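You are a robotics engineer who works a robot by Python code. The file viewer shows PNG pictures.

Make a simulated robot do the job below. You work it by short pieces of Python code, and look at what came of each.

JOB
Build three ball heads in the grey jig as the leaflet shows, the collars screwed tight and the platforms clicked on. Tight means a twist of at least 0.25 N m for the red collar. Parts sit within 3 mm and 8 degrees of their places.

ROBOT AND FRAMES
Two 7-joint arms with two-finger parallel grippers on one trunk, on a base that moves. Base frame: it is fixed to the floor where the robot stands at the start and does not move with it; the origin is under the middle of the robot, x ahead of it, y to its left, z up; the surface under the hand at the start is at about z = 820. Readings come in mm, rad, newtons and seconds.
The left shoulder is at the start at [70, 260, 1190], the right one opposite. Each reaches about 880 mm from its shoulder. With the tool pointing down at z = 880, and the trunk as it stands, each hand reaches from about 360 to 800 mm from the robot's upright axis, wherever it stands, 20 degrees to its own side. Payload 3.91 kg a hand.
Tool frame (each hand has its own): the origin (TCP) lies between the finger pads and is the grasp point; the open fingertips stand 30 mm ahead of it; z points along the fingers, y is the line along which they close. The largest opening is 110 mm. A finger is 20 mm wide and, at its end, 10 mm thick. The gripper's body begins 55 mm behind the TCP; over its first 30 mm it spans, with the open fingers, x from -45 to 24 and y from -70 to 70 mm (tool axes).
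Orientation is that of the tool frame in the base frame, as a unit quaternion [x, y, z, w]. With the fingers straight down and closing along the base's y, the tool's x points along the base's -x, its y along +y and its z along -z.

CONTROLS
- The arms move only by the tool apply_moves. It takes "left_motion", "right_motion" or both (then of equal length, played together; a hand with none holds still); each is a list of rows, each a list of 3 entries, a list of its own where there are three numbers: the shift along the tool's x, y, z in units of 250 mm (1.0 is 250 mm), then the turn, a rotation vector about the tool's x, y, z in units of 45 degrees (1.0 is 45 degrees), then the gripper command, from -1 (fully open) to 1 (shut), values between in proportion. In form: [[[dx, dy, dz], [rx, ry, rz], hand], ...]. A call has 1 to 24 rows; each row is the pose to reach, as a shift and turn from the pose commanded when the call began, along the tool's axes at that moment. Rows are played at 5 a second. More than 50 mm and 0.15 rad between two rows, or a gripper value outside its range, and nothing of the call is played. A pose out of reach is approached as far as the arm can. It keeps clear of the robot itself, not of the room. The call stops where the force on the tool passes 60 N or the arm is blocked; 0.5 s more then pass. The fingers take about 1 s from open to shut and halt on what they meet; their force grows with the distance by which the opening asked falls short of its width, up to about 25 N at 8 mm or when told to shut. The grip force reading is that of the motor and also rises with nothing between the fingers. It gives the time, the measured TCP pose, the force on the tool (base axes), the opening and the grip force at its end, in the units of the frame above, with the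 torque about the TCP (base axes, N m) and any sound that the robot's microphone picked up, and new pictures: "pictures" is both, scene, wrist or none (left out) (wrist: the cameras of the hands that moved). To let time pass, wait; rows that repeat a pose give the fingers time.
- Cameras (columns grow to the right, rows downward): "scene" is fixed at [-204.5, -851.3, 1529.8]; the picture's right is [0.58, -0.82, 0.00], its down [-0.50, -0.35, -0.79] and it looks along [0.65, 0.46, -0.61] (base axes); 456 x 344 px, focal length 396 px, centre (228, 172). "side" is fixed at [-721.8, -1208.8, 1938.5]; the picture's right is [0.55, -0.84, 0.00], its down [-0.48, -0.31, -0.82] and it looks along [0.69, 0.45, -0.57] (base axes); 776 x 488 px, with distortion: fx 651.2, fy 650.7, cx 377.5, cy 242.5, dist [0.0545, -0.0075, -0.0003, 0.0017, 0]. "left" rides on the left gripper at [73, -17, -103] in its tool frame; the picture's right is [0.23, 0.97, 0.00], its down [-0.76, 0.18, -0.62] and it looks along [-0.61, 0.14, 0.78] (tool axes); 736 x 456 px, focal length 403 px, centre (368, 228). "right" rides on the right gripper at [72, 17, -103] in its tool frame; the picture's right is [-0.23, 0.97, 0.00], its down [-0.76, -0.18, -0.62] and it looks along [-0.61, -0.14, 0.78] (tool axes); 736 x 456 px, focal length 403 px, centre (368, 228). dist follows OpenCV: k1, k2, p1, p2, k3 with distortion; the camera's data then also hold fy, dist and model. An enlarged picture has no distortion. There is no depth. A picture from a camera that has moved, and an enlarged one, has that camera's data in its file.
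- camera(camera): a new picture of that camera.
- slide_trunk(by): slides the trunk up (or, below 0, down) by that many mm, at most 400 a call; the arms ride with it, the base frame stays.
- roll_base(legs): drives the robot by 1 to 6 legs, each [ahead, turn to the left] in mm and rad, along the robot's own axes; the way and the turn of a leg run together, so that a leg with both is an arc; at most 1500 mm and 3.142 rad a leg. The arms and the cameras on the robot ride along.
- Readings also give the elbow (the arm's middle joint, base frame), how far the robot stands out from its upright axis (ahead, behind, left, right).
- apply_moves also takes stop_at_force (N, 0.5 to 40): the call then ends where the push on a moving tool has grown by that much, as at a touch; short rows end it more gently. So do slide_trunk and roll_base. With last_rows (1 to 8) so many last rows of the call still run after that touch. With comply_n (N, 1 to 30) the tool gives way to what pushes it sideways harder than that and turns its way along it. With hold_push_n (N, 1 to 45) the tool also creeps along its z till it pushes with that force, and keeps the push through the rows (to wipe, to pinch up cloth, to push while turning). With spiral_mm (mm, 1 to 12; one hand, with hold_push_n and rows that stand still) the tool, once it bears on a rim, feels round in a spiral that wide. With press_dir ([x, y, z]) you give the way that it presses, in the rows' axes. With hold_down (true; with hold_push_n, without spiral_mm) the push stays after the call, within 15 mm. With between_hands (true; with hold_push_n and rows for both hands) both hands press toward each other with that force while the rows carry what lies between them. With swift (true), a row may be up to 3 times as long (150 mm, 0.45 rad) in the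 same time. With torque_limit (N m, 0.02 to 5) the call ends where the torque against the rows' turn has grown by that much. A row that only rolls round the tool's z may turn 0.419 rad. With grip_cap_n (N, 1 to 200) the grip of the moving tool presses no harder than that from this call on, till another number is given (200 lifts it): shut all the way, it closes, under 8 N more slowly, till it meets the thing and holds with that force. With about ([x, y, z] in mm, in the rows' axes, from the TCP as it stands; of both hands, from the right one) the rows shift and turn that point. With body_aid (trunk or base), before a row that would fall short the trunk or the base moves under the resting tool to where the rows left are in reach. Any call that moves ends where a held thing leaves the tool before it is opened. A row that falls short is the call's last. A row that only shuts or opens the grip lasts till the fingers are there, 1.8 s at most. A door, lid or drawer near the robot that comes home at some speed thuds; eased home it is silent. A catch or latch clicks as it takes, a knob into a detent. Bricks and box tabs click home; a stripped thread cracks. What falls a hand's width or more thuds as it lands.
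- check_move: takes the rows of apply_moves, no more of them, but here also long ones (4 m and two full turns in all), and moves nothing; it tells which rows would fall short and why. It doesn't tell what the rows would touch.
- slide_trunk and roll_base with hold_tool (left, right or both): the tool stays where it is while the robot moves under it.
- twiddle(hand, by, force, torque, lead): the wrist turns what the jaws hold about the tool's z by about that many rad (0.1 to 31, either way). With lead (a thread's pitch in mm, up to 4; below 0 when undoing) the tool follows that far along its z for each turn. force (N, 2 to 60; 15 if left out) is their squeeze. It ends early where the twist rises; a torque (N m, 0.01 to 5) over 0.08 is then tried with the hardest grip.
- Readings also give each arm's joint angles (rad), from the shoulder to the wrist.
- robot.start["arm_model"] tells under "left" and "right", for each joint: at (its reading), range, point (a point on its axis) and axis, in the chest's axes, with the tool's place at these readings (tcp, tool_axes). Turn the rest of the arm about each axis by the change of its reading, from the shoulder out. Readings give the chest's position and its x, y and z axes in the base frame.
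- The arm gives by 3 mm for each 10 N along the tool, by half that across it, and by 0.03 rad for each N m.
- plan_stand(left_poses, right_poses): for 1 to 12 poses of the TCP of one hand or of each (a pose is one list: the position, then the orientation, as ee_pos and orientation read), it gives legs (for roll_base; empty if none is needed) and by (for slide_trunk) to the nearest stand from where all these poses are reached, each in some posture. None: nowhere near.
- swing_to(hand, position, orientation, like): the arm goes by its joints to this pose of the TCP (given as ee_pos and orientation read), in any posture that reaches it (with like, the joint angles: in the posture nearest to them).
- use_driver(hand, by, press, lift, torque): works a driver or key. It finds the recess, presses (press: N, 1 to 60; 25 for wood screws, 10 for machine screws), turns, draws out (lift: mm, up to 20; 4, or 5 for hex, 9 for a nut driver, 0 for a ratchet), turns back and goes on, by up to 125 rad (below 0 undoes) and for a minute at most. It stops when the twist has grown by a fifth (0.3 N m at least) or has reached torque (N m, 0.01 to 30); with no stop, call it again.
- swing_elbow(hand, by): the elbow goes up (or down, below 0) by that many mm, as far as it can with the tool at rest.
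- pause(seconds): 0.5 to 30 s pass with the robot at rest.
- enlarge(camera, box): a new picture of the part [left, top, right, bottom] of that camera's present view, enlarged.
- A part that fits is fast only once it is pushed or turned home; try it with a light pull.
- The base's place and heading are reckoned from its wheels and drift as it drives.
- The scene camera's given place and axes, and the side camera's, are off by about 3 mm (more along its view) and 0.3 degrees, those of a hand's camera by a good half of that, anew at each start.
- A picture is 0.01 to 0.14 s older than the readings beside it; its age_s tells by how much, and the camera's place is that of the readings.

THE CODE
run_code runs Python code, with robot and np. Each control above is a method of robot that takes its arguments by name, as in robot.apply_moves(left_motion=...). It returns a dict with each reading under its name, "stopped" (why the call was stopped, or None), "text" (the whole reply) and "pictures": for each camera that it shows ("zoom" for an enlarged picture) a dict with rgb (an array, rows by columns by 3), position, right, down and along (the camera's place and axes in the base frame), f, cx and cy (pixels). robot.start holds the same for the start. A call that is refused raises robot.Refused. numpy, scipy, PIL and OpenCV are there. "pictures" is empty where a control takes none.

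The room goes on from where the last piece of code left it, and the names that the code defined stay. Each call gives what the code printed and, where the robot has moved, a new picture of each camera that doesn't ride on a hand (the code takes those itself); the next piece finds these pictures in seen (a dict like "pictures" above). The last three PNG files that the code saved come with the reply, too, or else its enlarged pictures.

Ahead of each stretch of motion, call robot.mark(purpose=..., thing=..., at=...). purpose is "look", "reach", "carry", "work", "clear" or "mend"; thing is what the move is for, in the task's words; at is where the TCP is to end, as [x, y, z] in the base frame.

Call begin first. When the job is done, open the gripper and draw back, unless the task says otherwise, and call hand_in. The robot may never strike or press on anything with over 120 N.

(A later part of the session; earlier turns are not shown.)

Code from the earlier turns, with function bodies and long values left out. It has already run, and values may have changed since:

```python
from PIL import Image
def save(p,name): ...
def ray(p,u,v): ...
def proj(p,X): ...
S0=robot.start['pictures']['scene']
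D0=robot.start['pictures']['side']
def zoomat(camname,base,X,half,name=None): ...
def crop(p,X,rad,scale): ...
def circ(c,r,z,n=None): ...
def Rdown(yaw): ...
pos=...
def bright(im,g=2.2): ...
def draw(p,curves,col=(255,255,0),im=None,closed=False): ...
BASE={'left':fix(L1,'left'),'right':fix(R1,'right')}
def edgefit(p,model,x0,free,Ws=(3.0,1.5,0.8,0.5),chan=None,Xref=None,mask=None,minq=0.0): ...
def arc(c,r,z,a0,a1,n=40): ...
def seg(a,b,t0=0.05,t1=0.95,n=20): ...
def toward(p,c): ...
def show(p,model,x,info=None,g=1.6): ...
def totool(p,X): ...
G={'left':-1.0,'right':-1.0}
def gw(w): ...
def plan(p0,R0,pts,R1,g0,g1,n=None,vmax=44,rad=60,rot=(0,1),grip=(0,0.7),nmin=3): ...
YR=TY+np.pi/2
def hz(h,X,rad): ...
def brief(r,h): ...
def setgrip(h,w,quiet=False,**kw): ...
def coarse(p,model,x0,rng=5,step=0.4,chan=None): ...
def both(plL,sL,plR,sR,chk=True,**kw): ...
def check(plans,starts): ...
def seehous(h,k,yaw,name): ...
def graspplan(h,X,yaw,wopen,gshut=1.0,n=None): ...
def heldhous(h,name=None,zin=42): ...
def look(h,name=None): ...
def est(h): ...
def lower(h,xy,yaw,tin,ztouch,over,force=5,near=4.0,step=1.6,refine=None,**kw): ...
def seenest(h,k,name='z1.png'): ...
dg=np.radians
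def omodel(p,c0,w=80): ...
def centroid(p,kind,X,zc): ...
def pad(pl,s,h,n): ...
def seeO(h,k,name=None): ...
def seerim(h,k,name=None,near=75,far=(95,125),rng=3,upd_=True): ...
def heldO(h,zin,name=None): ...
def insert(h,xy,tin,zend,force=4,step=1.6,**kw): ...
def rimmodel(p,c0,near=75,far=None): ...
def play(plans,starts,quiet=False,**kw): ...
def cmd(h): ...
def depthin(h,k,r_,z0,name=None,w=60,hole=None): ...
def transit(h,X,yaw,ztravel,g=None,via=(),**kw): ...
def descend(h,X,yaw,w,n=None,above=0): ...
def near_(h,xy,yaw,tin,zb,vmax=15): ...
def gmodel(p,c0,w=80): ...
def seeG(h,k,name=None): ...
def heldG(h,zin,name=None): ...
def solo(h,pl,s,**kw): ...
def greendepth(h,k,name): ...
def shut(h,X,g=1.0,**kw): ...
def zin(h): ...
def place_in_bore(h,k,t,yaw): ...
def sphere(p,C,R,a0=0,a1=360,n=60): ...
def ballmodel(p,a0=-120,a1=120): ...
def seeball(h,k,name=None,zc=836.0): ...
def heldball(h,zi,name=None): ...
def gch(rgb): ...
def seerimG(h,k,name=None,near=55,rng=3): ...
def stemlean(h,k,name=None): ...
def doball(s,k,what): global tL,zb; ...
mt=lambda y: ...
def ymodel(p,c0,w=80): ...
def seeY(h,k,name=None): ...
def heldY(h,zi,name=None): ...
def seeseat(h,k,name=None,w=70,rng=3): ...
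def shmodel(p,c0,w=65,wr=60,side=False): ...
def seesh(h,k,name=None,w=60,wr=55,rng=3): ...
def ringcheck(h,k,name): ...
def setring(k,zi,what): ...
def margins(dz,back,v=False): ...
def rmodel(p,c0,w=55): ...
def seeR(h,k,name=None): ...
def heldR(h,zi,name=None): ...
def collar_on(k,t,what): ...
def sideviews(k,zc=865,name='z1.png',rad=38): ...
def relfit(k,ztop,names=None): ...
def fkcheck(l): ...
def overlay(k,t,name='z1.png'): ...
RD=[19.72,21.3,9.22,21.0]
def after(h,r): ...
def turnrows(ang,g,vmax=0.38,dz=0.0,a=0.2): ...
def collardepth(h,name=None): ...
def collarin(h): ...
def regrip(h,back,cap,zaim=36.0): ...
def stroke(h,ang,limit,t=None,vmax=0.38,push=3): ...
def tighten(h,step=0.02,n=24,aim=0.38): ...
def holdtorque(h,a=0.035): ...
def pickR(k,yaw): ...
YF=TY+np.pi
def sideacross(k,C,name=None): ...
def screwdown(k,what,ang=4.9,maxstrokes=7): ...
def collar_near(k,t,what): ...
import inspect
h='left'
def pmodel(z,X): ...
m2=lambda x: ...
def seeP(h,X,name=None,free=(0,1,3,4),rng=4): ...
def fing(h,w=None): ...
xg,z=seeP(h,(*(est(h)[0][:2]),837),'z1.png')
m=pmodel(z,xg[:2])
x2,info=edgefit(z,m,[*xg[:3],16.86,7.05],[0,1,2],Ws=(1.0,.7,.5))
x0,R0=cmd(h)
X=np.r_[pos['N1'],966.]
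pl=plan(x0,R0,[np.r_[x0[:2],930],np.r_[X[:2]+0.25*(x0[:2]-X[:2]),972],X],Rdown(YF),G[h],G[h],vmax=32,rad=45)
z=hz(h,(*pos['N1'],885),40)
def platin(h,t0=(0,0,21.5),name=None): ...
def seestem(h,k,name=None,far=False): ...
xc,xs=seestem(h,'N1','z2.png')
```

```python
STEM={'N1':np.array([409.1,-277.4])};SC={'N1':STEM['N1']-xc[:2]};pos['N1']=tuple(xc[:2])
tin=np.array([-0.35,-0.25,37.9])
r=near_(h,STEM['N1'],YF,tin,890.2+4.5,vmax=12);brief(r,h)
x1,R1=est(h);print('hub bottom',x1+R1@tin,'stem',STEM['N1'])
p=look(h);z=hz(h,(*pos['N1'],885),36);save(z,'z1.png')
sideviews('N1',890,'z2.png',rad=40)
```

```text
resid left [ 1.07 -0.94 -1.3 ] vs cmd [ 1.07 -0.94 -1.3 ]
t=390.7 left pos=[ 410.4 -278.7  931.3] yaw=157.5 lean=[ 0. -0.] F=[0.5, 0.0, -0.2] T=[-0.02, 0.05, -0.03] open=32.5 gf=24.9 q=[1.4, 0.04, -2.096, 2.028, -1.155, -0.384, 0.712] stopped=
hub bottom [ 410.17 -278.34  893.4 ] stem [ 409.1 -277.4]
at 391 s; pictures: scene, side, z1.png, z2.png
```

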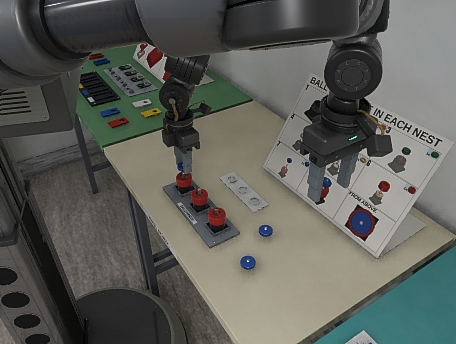

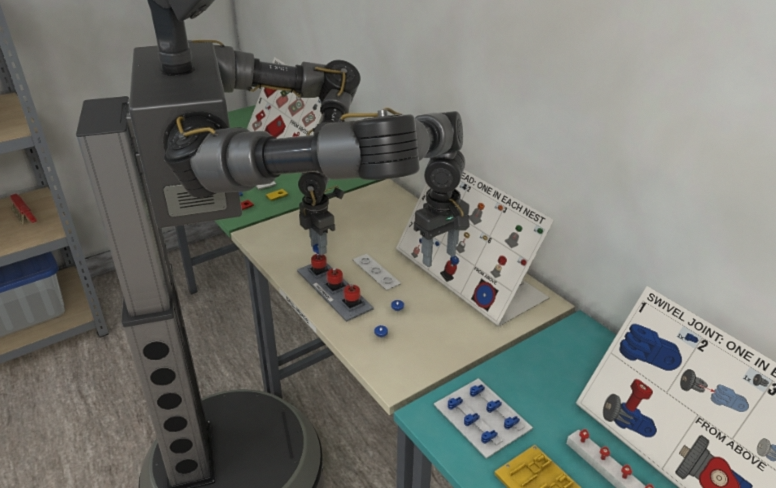

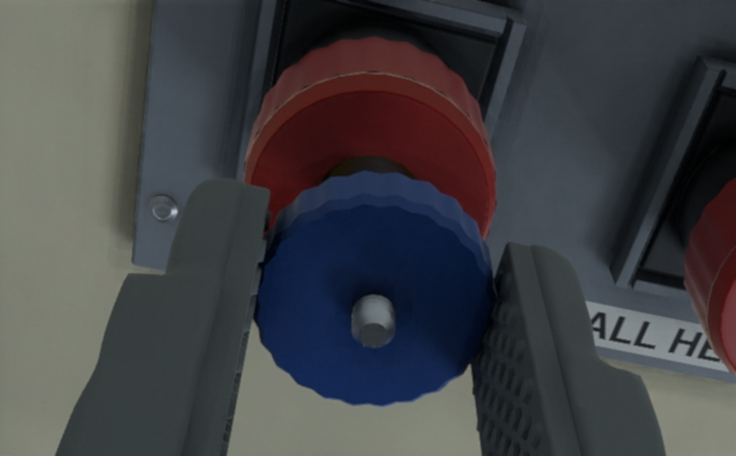

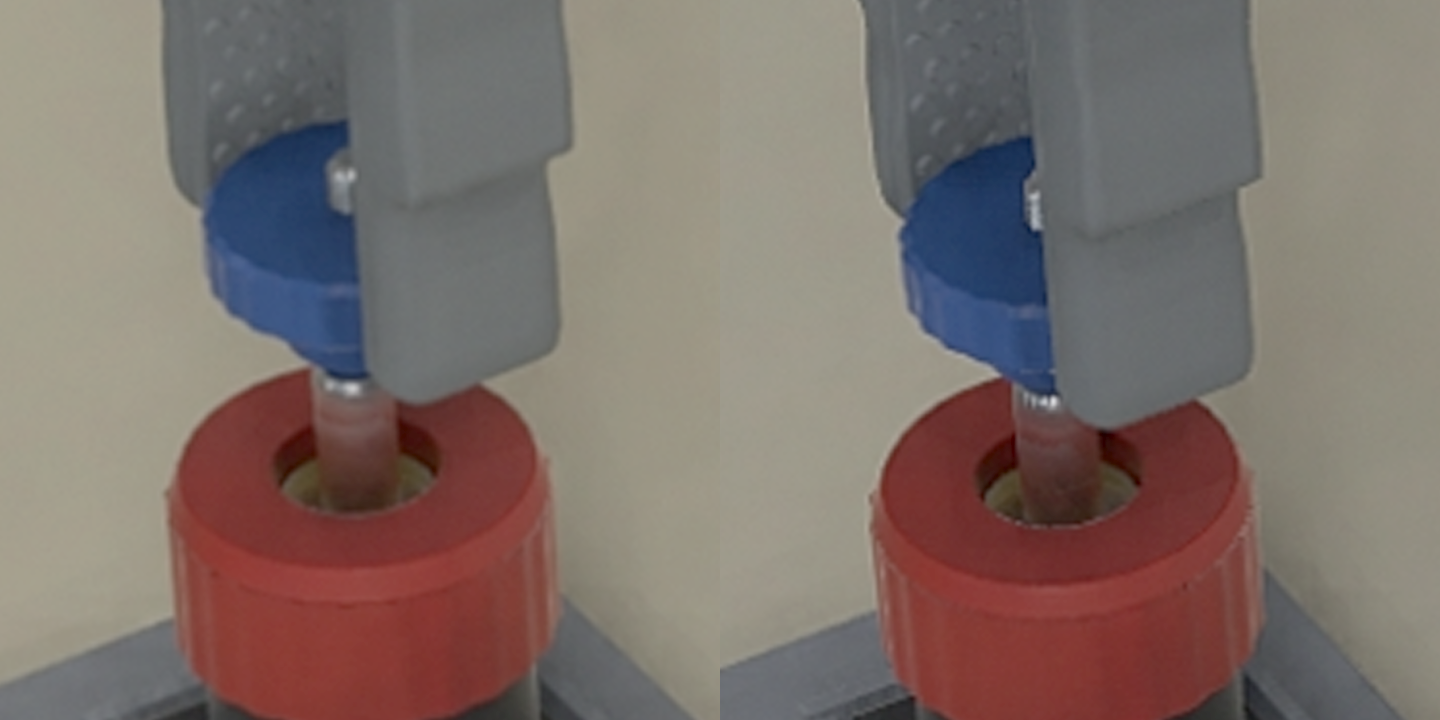

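```python
def collar2(h,k,name=None):
    z=hz(h,(*pos[k],878),30);a=toward(z,pos[k]);c=np.array(pos[k])
    mc=lambda x:[(arc(x[:2],19.72,x[2],a-dg(72),a+dg(72),90),0)]
    xc=coarse(z,mc,[*c,876.9],rng=2.0,step=0.2);xc,ic=edgefit(z,mc,xc,[0,1],Ws=(.5,.4))
    print('   collar',xc,round(ic['rms'],3))
    if name: Image.fromarray(show(z,mc,xc,ic,1.5)).save(name)
    return xc
def platacross(k,zt,name=None,near_arc=(-85,-5)):
    out=[];ims=[];c=np.array(pos[k])
    for c_,b_,hf,bias in(('side',D0,40,(3.0,2.6)),('scene',S0,28,(-0.2,3.0))):
        z=crop(zoomat(c_,b_,(*c,890),hf),(*c,892),40,9);a=toward(z,c);e2=np.array([-np.sin(a),np.cos(a)])
        mc=lambda x:[(arc(x[:2],9.22,x[2],a-dg(95),a+dg(95),40),0),(arc(x[:2],19.72,x[2],a-dg(120),a+dg(120),80),0)]
        xc=coarse(z,mc,[*(c+bias),876.9],rng=5,step=0.3);xc,i2=edgefit(z,mc,xc,[0,1],Ws=(.7,.5))
        def ms(x): return [(seg(np.r_[x[:2]+sg*4.5*e2,879.],np.r_[x[:2]+sg*4.5*e2,888.]),0) for sg in(1,-1)]
        best=[]
        def fit1(model,c0,zz,Ws):
            mm=lambda y:model(np.r_[c0+y[2]*e2,zz])
            y,i=edgefit(z,mm,[*c0,0.],[2],Ws=Ws);return y[2],[q for q,_ in mm(y)]
        ds,cs=fit1(ms,xc[:2],0,(1.2,.7))
        def md(x): return [(seg(np.r_[x[:2]-16.95*e2,x[2]-6.5],np.r_[x[:2]-16.95*e2,x[2]-0.5]),0)]
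        dd,cd=fit1(md,xc[:2],zt,(2.0,.8))
        print('  ',c_,'e2',e2,'stem-collar',round(ds,2),'disc-collar',round(dd,2),'disc-stem',round(dd-ds,2))
        out.append((e2,dd-ds));ims.append(draw(z,cs+cd,im=show(z,mc,xc,None,1.5)))
    if name: Image.fromarray(np.hstack(ims)).save(name)
    return out
t=platin(h);xc2=collar2(h,'N1','z1.png');x1,R1=est(h)
P=x1+R1@t;print('platform',P,'stem',xc2[:2]+SC['N1'],'off',P[:2]-xc2[:2]-SC['N1'])
o=platacross('N1',P[2],'z2.png');print([e@(P[:2]-xc2[:2]-SC['N1']) for e,_ in o])
```

```text
platform in tool (z fixed) [-0.39 -0.25 21.5 ] [16.83  7.09] 0.119 (r fixed) [-0.21 -0.29 21.22]
   collar [ 411.57 -277.76  876.9 ] 0.081
platform [ 410.14 -278.32  909.8 ] stem [ 410.81 -278.03] off [-0.68 -0.3 ]
   side e2 [ 0.64 -0.77] stem-collar -0.08 disc-collar 1.77 disc-stem 1.85
   scene e2 [ 0.68 -0.73] stem-collar -0.08 disc-collar 1.85 disc-stem 1.93
[np.float64(-0.2014107960168284), np.float64(-0.24555604634688588)]
at 391 s; pictures: z1.png, z2.png
```

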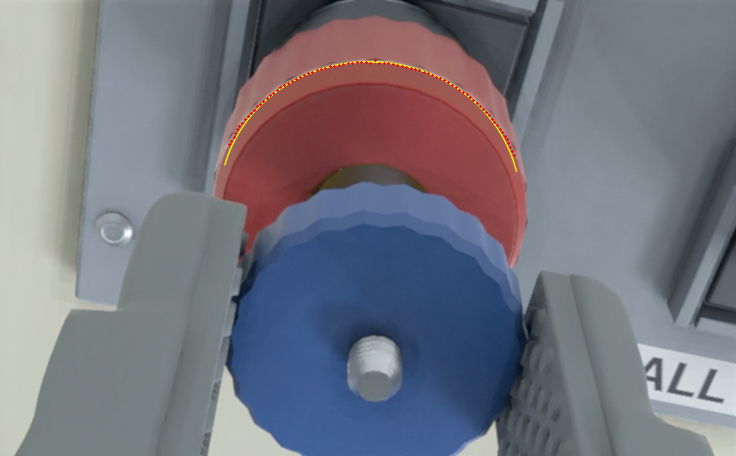

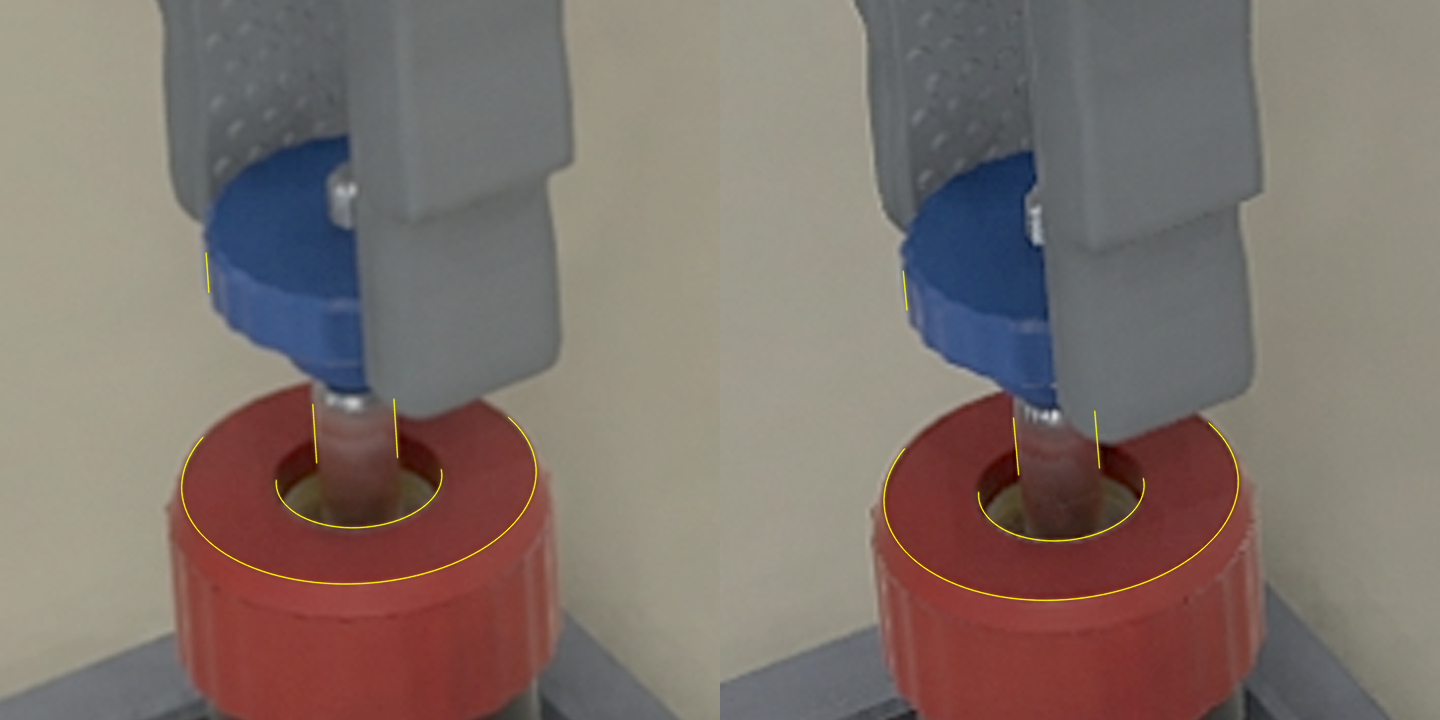

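```python
def collar2(h,k,name=None):
    z=hz(h,(*pos[k],878),30);a=toward(z,pos[k]);c=np.array(pos[k])
    mc=lambda x:[(arc(x[:2],19.72,x[2],a-dg(72),a+dg(72),90),0),(arc(x[:2],9.22,x[2],a-dg(30),a+dg(30),20),0),(arc(x[:2],21.0,x[2]-2.0,a-dg(60),a+dg(60),60),0)]
    xc=coarse(z,mc,[*c,876.9],rng=2.4,step=0.2);m1=lambda x:mc(x)[:1];xc,ic=edgefit(z,m1,xc,[0,1],Ws=(.5,.4))
    print('   collar',xc,round(ic['rms'],3))
    if name: Image.fromarray(show(z,mc,xc,ic,1.5)).save(name)
    return xc
xc2=collar2(h,'N1','z1.png');print('disc - collar',P[:2]-xc2[:2],[e@(P[:2]-xc2[:2]) for e,_ in o],R1[:2,:2].T@(P[:2]-xc2[:2]))
```

```text
collar [ 409.09 -277.29  876.9 ] 0.018
disc - collar [ 1.05 -1.04] [np.float64(1.466008575135149), np.float64(1.4726343858590645)] [1.37 0.56]
at 391 s; pictures: z1.png
```

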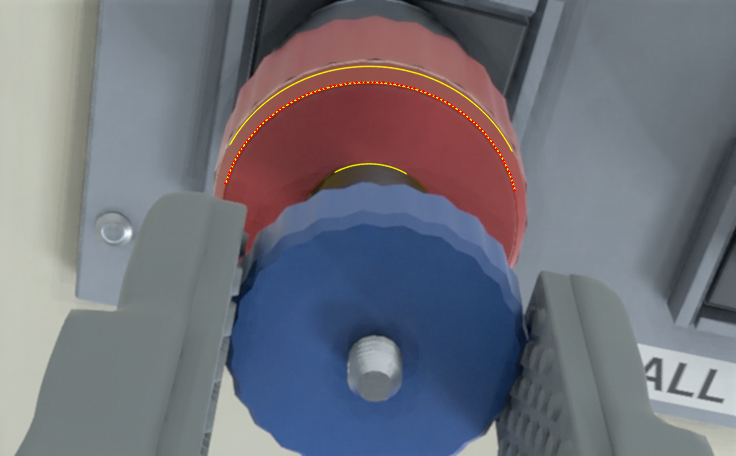

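```python
x1,R1=est(h);hub=x1+R1@tin
aim=hub[:2]+(R1@[-1.75,-0.35,0])[:2]
robot.mark(purpose='work',thing='blue platform',at=[*(x1[:2]+aim-hub[:2]),917])
r=insert(h,aim,tin,879.5,force=6,step=1.5)
print(r['text'][:1500])
p=look(h);t=platin(h);xc2=collar2(h,'N1','z1.png');x1,R1=est(h);P=x1+R1@t
print('disc - collar',P[:2]-xc2[:2]);o=platacross('N1',P[2],'z2.png')
```

```text
last correction [ -1.48   0.99 -13.9 ]
t=393.2 left pos=[ 408.4 -278.1  920.1] yaw=157.5 lean=[-0.02 -0.11] F=[-0.1, -0.2, 2.3] T=[-0.01, 0.01, 0.02] open=32.5 gf=24.9 q=[1.372, 0.037, -2.108, 2.005, -1.145, -0.407, 0.695] stopped=
     resid left [-0.52 -0.39  2.7 ] vs cmd [ 0.23 -1.05  1.79]
   held point [ 408.16 -277.81  882.2 ] aim 879.5 tips z 890.1
time_s: 393.2
left_ee_pos: [408.4, -278.1, 920.1]
left_orientation: [0.981, -0.195, 0.0, 0.001]
left_wrist_force: [-0.1, -0.2, 2.3]
left_torque: [-0.01, 0.01, 0.02]
left_opening: 32.5
left_grasp_force: 24.9
left_joint angles: [1.372, 0.037, -2.108, 2.005, -1.145, -0.407, 0.695]
left_elbow: [614.4, -213.6, 1279.4]
right_ee_pos: [299.7, -700.7, 1135.6]
right_orientation: [-0.556, 0.831, 0.001, -0.002]
right_wrist_force: [-0.6, 0.3, -0.4]
right_torque: [0.0, -0.01, -0.01]
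right_opening: 55.2
right_grasp_force: 0.1
right_joint angles: [1.953, 0.695, -2.119, 1.78, -1.225, 0.225, 0.709]
right_elbow: [70.8, -709.6, 1468.8]
left joints allow a turn about the tool's z of: [3.84, -2.269]
trunk travel left (down, up): [-881.0, 59.0]
robot x, y, heading: [120.9, -108.6, -0.725]
stands out: [588.0, 284.0, 331.0, 563.0]
chest position: [122.2, -108.0, 1372.3]
chest axes: [[0.748, -0.6637, -0.0001], [0.6637, 0.748, 0.0001], [0.0, -0.0002, 1.0]]
   platform in tool (z fixed) [-0.38 -0.22 21.5 ] [16.81  7.17] 0.122 (r fixed) [-0.23 -0.26 21.28]
   collar [ 409.57 -278.33  876.9 ] 0.017
disc - collar [-1.45  0.53]
   side e2 [ 0.64 -0.77] stem-collar -0.26 disc-collar -1.0 disc-stem -0.74
   scene e2 [ 0.68 -0.73] stem-collar 0.55 disc-collar -1.05 disc-stem -1.6
at 393 s; pictures: scene, side, z1.png, z2.png
```

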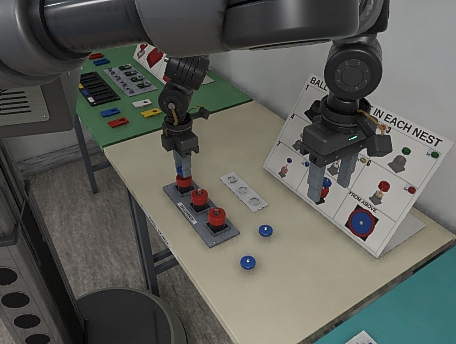

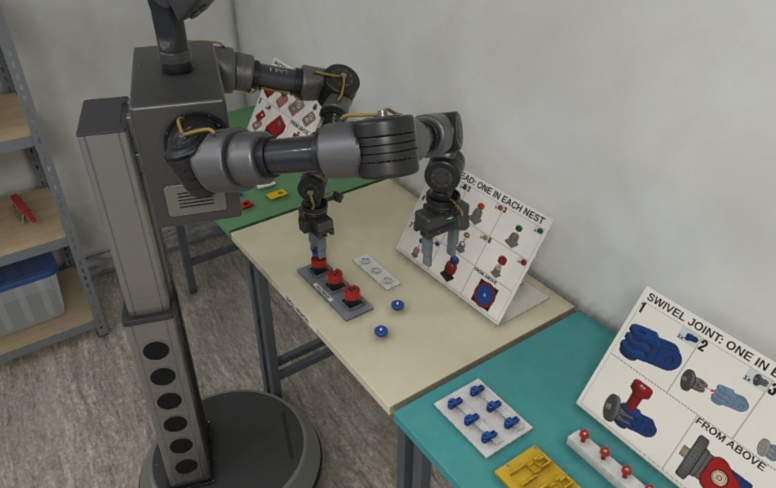

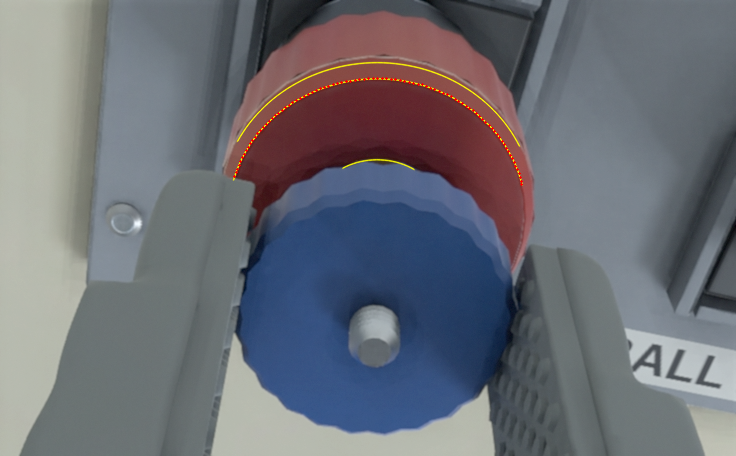

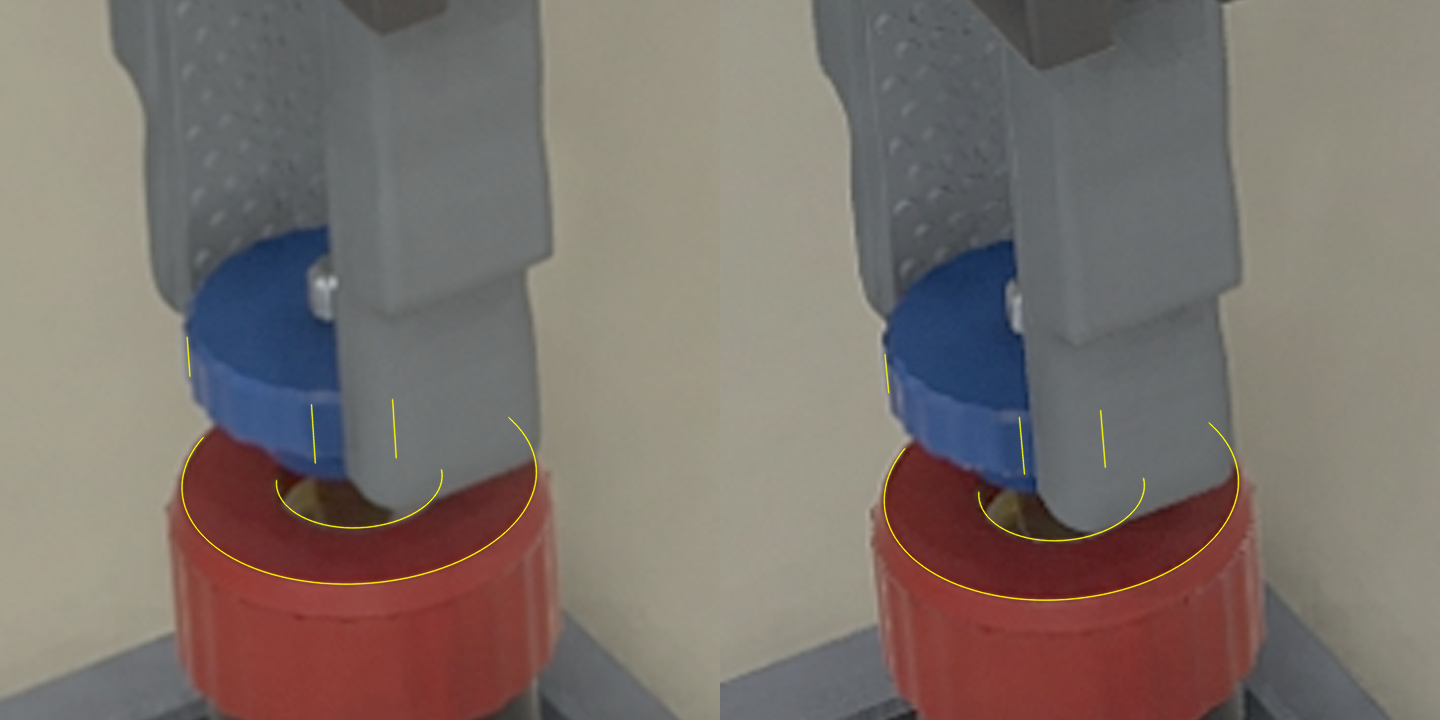

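```python
def press(h,dxy,depth,force,step=1.2,**kw):
    x1,Rm=est(h);n=int(np.ceil(depth/step))
    pl=[(x1+np.r_[np.array(dxy)*min(1,(i+1)/2),-depth*(i+1)/n],Rm,G[h]) for i in range(n)]
    r=play({h:pl},{h:(x1,Rm)},stop_at_force=force,**kw);print('   ',r['stopped']);return r
r=press(h,[0.6,-0.3],10,20)
p=look(h);t=platin(h,name='z1.png');x1,R1=est(h);P=x1+R1@t
o=platacross('N1',P[2],'z2.png')
```

```text
t=395.4 left pos=[ 408.5 -276.6  918.7] yaw=157.4 lean=[ 0.13 -0.49] F=[0.9, -1.3, 1.5] T=[-0.09, -0.03, 0.02] open=32.5 gf=24.5 q=[1.368, 0.038, -2.108, 2.005, -1.147, -0.414, 0.691] stopped=stopped in row 8 (left hand): the force on the tool changed by as much as was asked; the c
   extra: {'heard': 'snap'}
     resid left [-0.5  1.8  8.6] vs cmd [-0.34  1.07  9.85]
    stopped in row 8 (left hand): the force on the tool changed by as much as was asked; the commanded pose now lies on the row's line, as far along as the tool got
   platform in tool (z fixed) [-0.58 -0.18 21.5 ] [16.77  7.35] 0.117 (r fixed) [-0.54 -0.19 21.47]
   side e2 [ 0.64 -0.77] stem-collar -0.24 disc-collar -0.07 disc-stem 0.16
   scene e2 [ 0.68 -0.73] stem-collar -0.48 disc-collar -0.15 disc-stem 0.34
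at 395 s; pictures: scene, side, z1.png, z2.png
```

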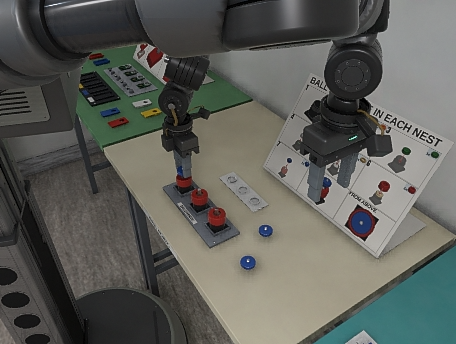

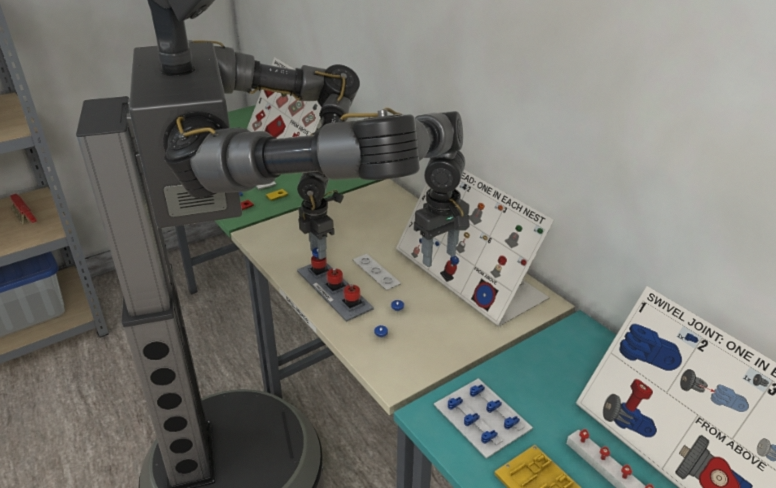

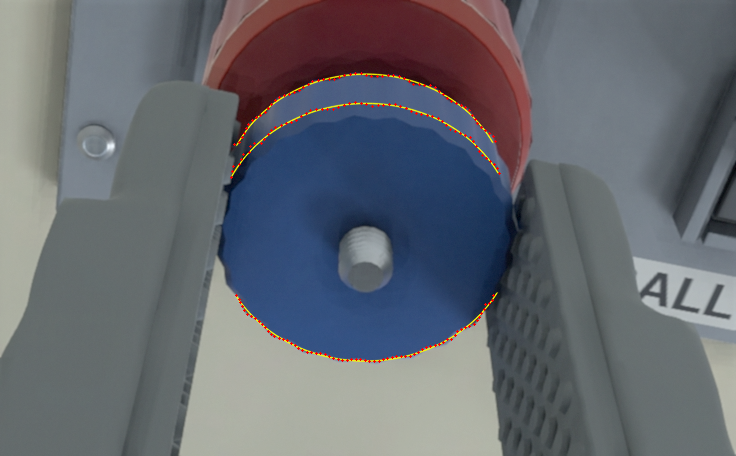

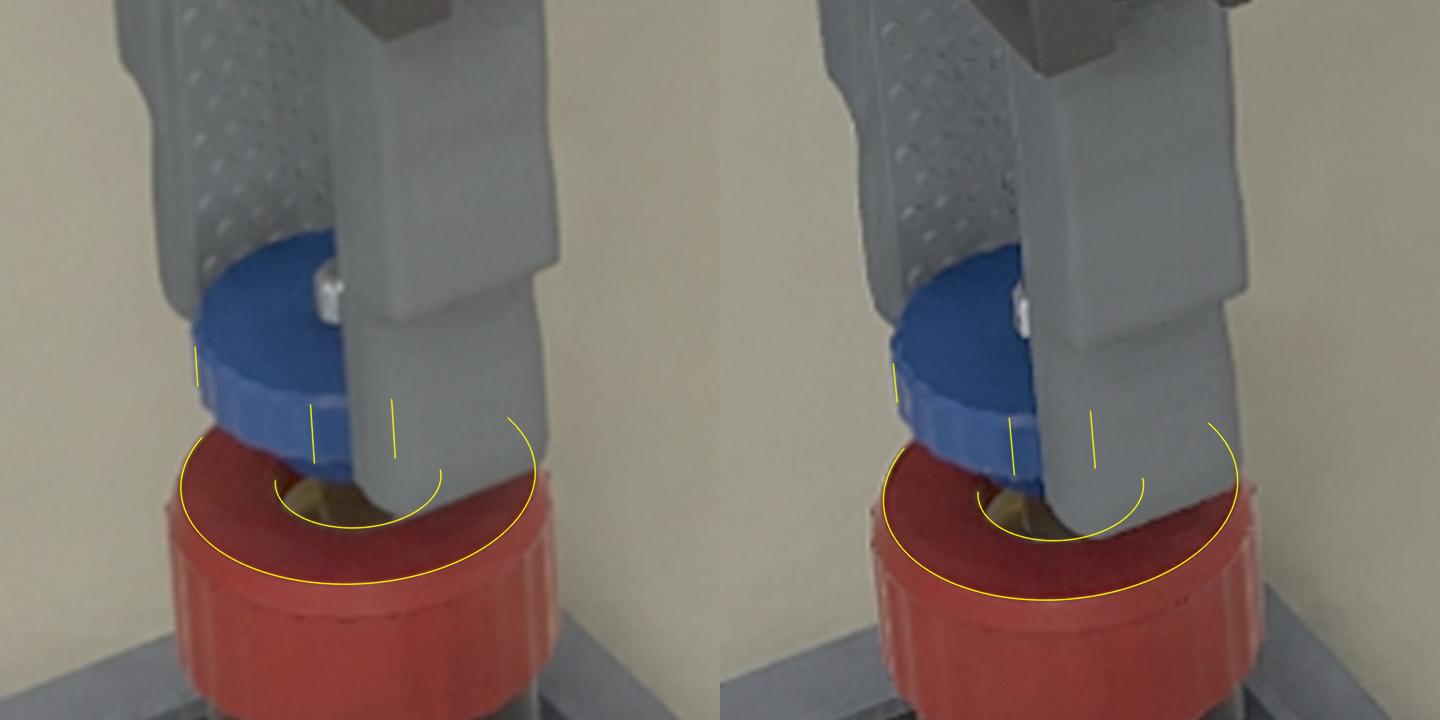

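```python
def collarz(k,ref=None):
    out=[];c=np.array(pos[k])
    for i,(c_,b_,hf,bias) in enumerate((('side',D0,40,(3.0,2.6)),('scene',S0,28,(-0.2,3.0)))):
        z=crop(zoomat(c_,b_,(*c,880),hf),(*c,880),44,8);a=toward(z,c);e2=np.array([-np.sin(a),np.cos(a)])
        mc=lambda x:[(arc(x[:2],19.72,x[2],a-dg(85),a+dg(60),80),0),(arc(x[:2],21.1,x[2]-21.2,a-dg(70),a+dg(70),60),0)]
        xc=coarse(z,mc,[*(c+bias),876.9],rng=7,step=0.3);xc,i2=edgefit(z,mc,xc,[0,1],Ws=(.7,.5))
        out.append((xc,z,show(z,mc,xc,None,1.5)))
        if ref is not None:
            u,v=proj(z,xc);o,d=ray(z,u,v);x0_=ref[i][0];s=((x0_-o)[:2]@d[:2])/(d[:2]@d[:2]);Q=o+s*d
            print('  ',c_,'collar rose by',round(Q[2]-x0_[2],2),'across',round((Q-x0_)[:2]@e2,2))
    return out
ref=collarz('N1')
x1,Rm=est(h);ZS=x1[2]
pl=[(x1+[0,0,d],Rm,G[h]) for d in(1.3,2.6,3.8,3.8,3.8)]
r=play({h:pl},{h:(x1,Rm)},stop_at_force=5)
up=collarz('N1',ref)
Image.fromarray(np.hstack([ref[0][2],up[0][2]])).save('z1.png')
```

```text
t=396.5 left pos=[ 408.5 -276.2  921.7] yaw=157.9 lean=[0.02 0.11] F=[-0.58, 0.45, -1.44] T=[0.01, 0.01, 0.02] open=32.5 gf=25.4 q=[1.375, 0.04, -2.101, 2.009, -1.152, -0.398, 0.705] stopped=
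     resid left [ 0.   0.4 -0.8] vs cmd [-0.27  1.25 -0.8 ]
   side collar rose by 3.39 across -1.0
   scene collar rose by 3.52 across -0.93
at 397 s; pictures: scene, side, z1.png
```

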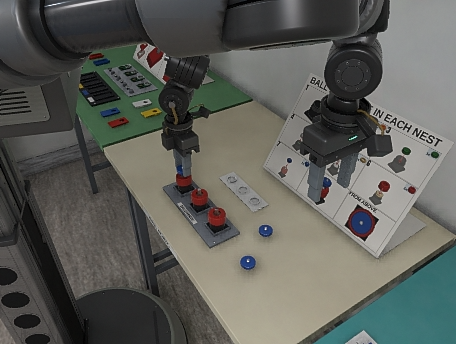

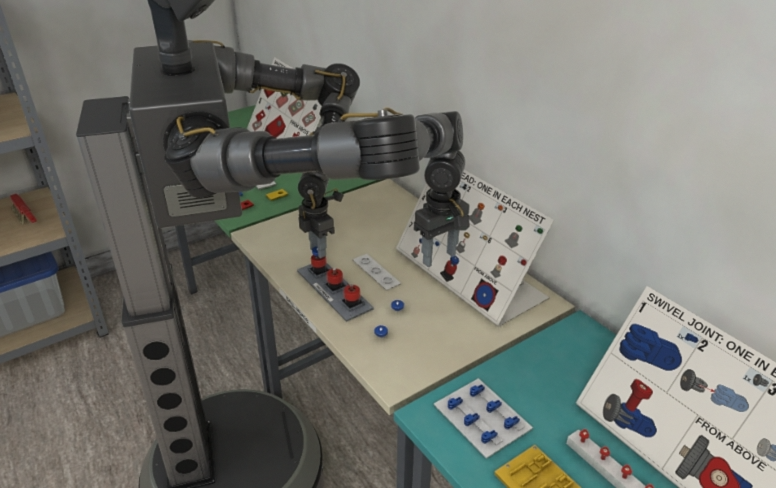

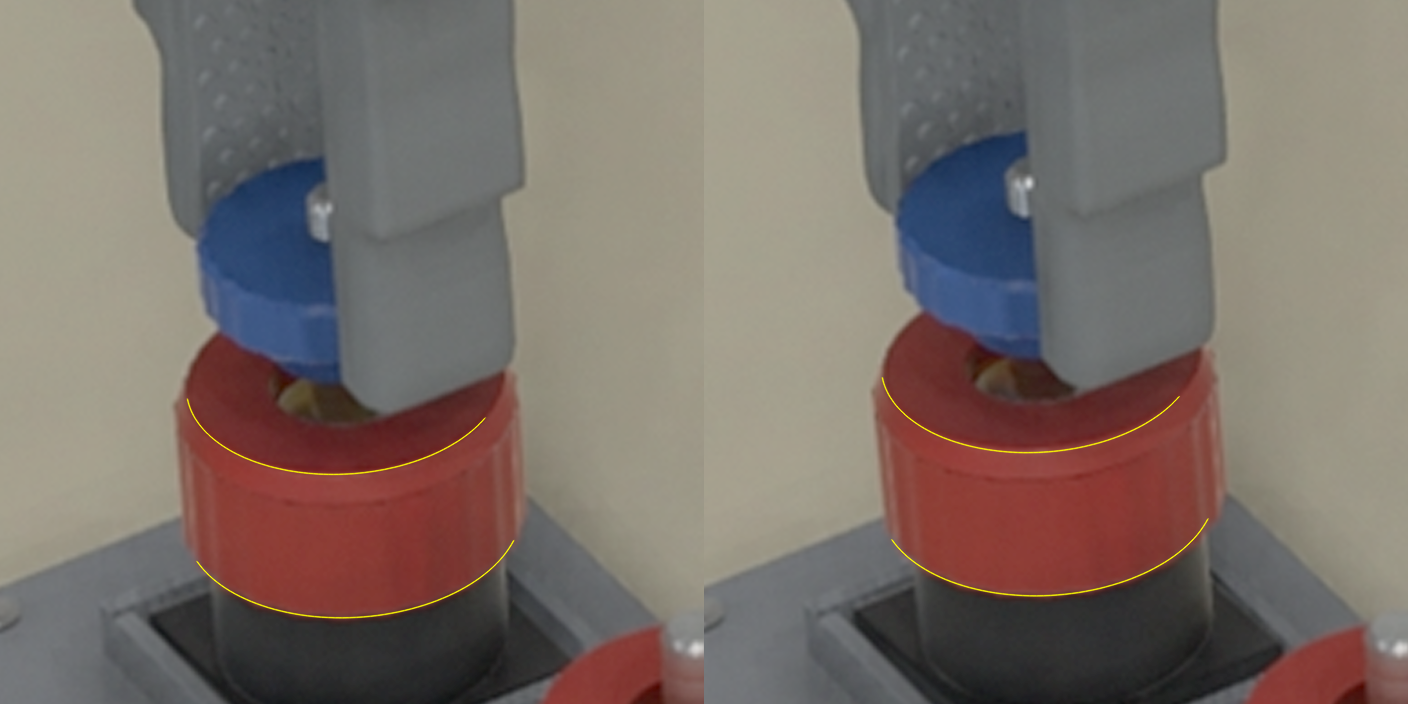

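```python
r=press(h,[0.4,-0.5],5.0,3,step=1.3)
dn=collarz('N1',ref)
print(est(h)[0],ZS)
```

```text
t=397.7 left pos=[ 409.4 -278.   917.6] yaw=157.9 lean=[-0.09  0.13] F=[0.1, 1.2, 0.8] T=[0.04, 0.05, 0.02] open=32.5 gf=25.0 q=[1.368, 0.044, -2.103, 1.995, -1.145, -0.4, 0.688] stopped=
     resid left [ 0.5 -1.3  0.9] vs cmd [ 0.31 -0.42  0.34]
    None
   side collar rose by 0.34 across 0.31
   scene collar rose by 0.34 across 0.31
[ 409.4 -278.   917.6] 918.7
at 398 s; pictures: scene, side, 887_zoom.png, 888_zoom.png
```

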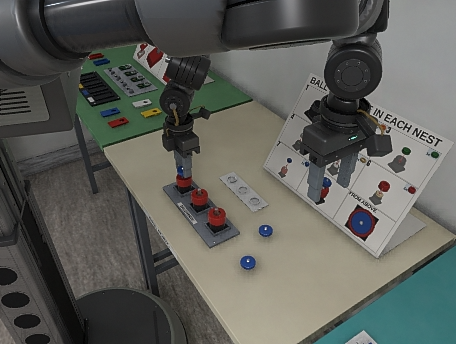

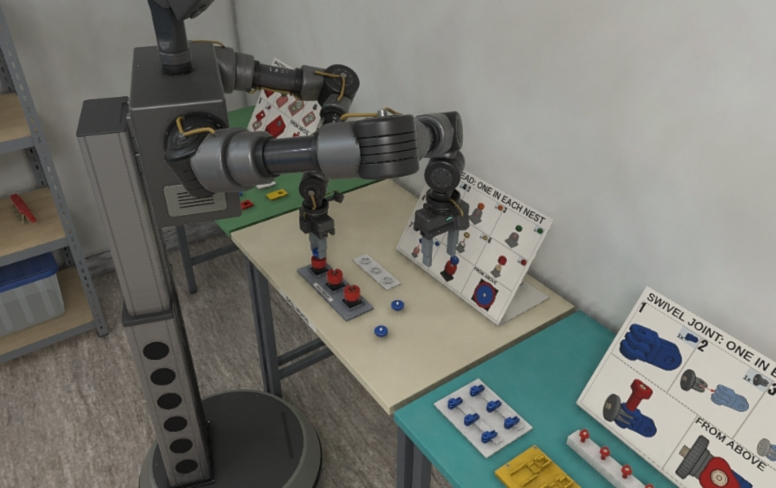

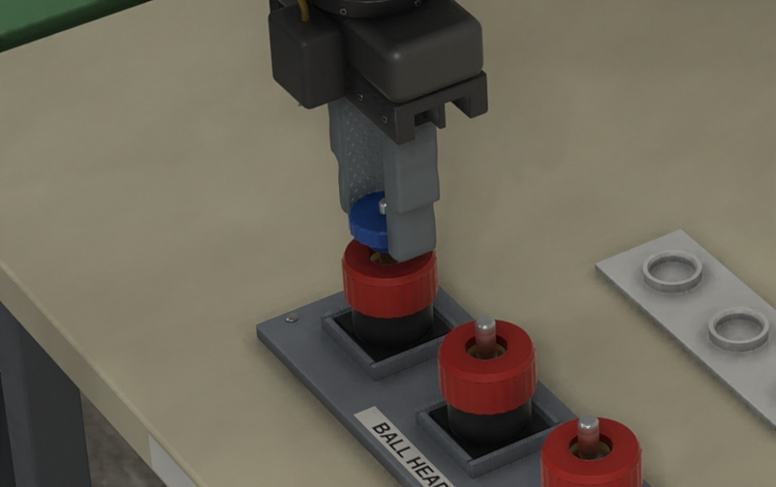

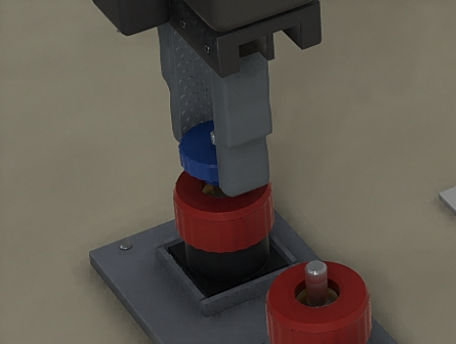

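```python
robot.mark(purpose='clear',thing='blue platform',at=[590,-90,1010])
r=setgrip('left',56)
xl,Rl=cmd('left');xr,Rr=cmd('right')
plL=plan(xl,Rl,[np.r_[xl[:2],990],[590,-90,1010]],Rdown(YF),G['left'],gw(80),vmax=36,rad=40,grip=(0.3,0.9))
X=np.r_[np.array(pos['P3'])+[-1,-1],905.]
plR=plan(xr,Rr,[X+[0,0,70],X],Rdown(YR),G['right'],gw(56),vmax=34,rad=60)
print(len(plL),len(plR))
robot.mark(purpose='reach',thing='blue platform',at=[X[0],X[1],857.5])
r=both(plL,(xl,Rl),plR,(xr,Rr));assert r is not None and not r['stopped']
h='right'
x,z=seeP(h,(*pos['P3'],837),'z1.png',rng=5)
sideviews('N1',872,'z2.png',rad=42)
```

```text
t=398.2 left pos=[ 410.1 -279.1  917.2] yaw=157.9 lean=[-0.09  0.13] F=[-0.08, 0.31, 0.93] T=[0.0, -0.01, 0.01] open=55.5 gf=0.0 q=[1.367, 0.044, -2.105, 1.991, -1.145, -0.4, 0.684] stopped=
13 12
check: 13 rows; every row is in reach ; min hand gap 407
t=401.6 left pos=[ 591.2  -89.4 1008.6] yaw=157.4 lean=[ 0.02 -0.47] F=[0.7, -1.0, -0.2] T=[-0.01, -0.02, 0.0] open=82.7 gf=0.0 q=[1.62, 0.902, -2.135, 2.367, -1.157, -0.347, 0.141] stopped=
     resid left [ 1.2  0.6 -1.4] vs cmd [ 1.2  0.6 -1.4]
t=401.6 right pos=[ 290.3 -558.6  905. ] yaw=67.6 lean=[-0.25 -0.03] F=[0.1, 0.4, 0.2] T=[-0.01, 0.0, -0.02] open=55.2 gf=0.0 q=[1.428, 0.492, -2.169, 1.862, -0.958, -0.3, 0.977] stopped=
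     resid right [-0.8  0.4  0. ] vs cmd [-0.8  0.4  0. ]
   platform [ 290.05 -558.76  837.     16.77    7.04] rms 0.133 220 in tool [ 0.09 -0.1  68.  ]
at 402 s; pictures: scene, side, z1.png, z2.png
```

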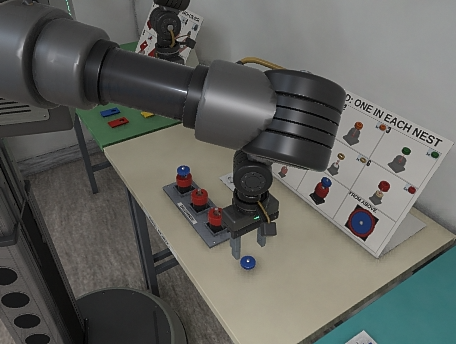

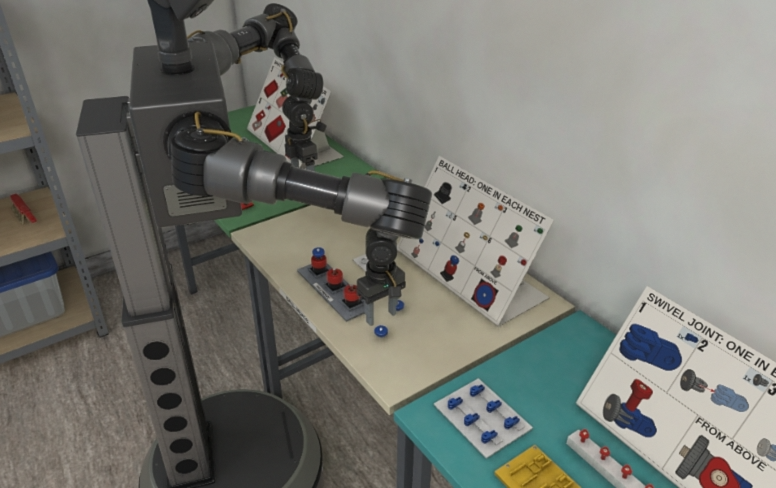

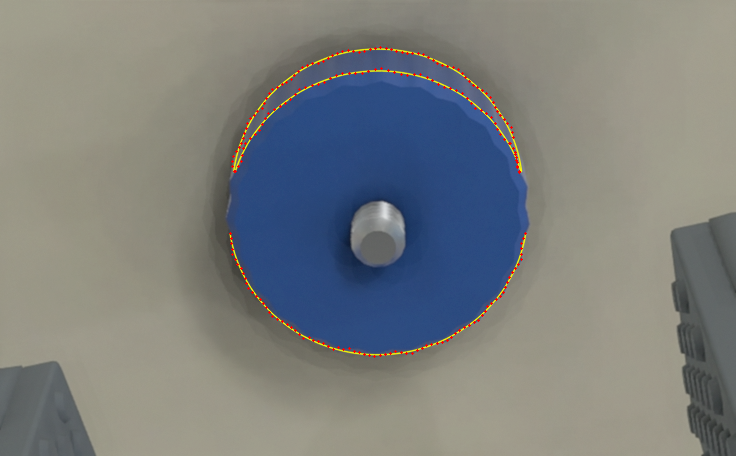

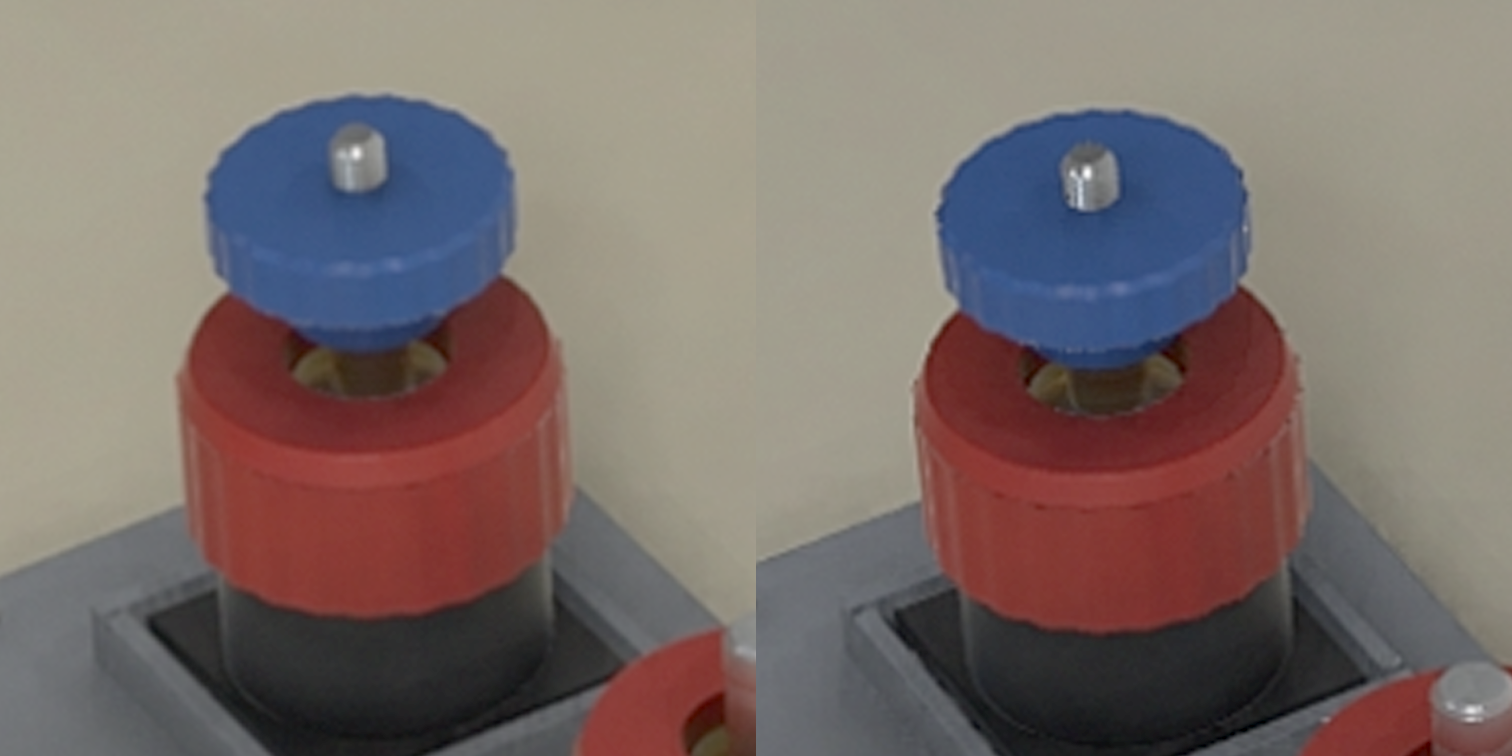

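```python
pos['P3']=tuple(x[:2])
def pickP(h,k,yaw):
    pl,s=descend(h,(*pos[k],857.5),yaw,46,above=1.0)
    r=play({h:pl},{h:s});assert not r['stopped']
    x,z=seeP(h,(*pos[k],837))
    t=totool(z,x[:3]);assert np.linalg.norm(t[:2])<4
    x0,R0=est(h);X=x0+R0@[0.8*t[0],0.8*(t[1]+0.2),0];X[2]=857.6
    r=shut(h,X);look(h);t=platin(h,(0,0,est(h)[0][2]-837),'z1.png');return r,t
r,t=pickP(h,'P3',YR)
```

```text
t=403.3 right pos=[ 290.1 -559.9  859. ] yaw=67.7 lean=[0.22 0.29] F=[-0.6, -0.1, -0.7] T=[-0.02, 0.0, -0.01] open=46.3 gf=0.1 q=[1.339, 0.471, -2.199, 1.747, -0.866, -0.321, 0.888] stopped=
     resid right [ 0.05 -1.14  0.5 ] vs cmd [ 0.05 -1.14  0.5 ]
   platform [ 290.88 -560.06  837.     16.55    6.85] rms 0.133 220 in tool [-0.01 -0.74 22.  ]
   last correction [ 0.42 -0.47 -1.26]
t=404.5 right pos=[ 290.5 -560.3  857.9] yaw=67.7 lean=[0.19 0.13] F=[-0.7, -0.1, 1.1] T=[0.02, 0.05, 0.0] open=32.6 gf=25.0 q=[1.335, 0.469, -2.199, 1.74, -0.864, -0.321, 0.885] stopped=
     resid right [-0.01 -0.25  0.3 ] vs cmd [ 0.01 -0.72  0.51]
   platform in tool (z fixed) [-1.25  0.11 20.9 ] [16.57  6.97] 0.123 (r fixed) [-2.2  -0.08 22.47]
at 405 s; pictures: scene, side, z1.png
```

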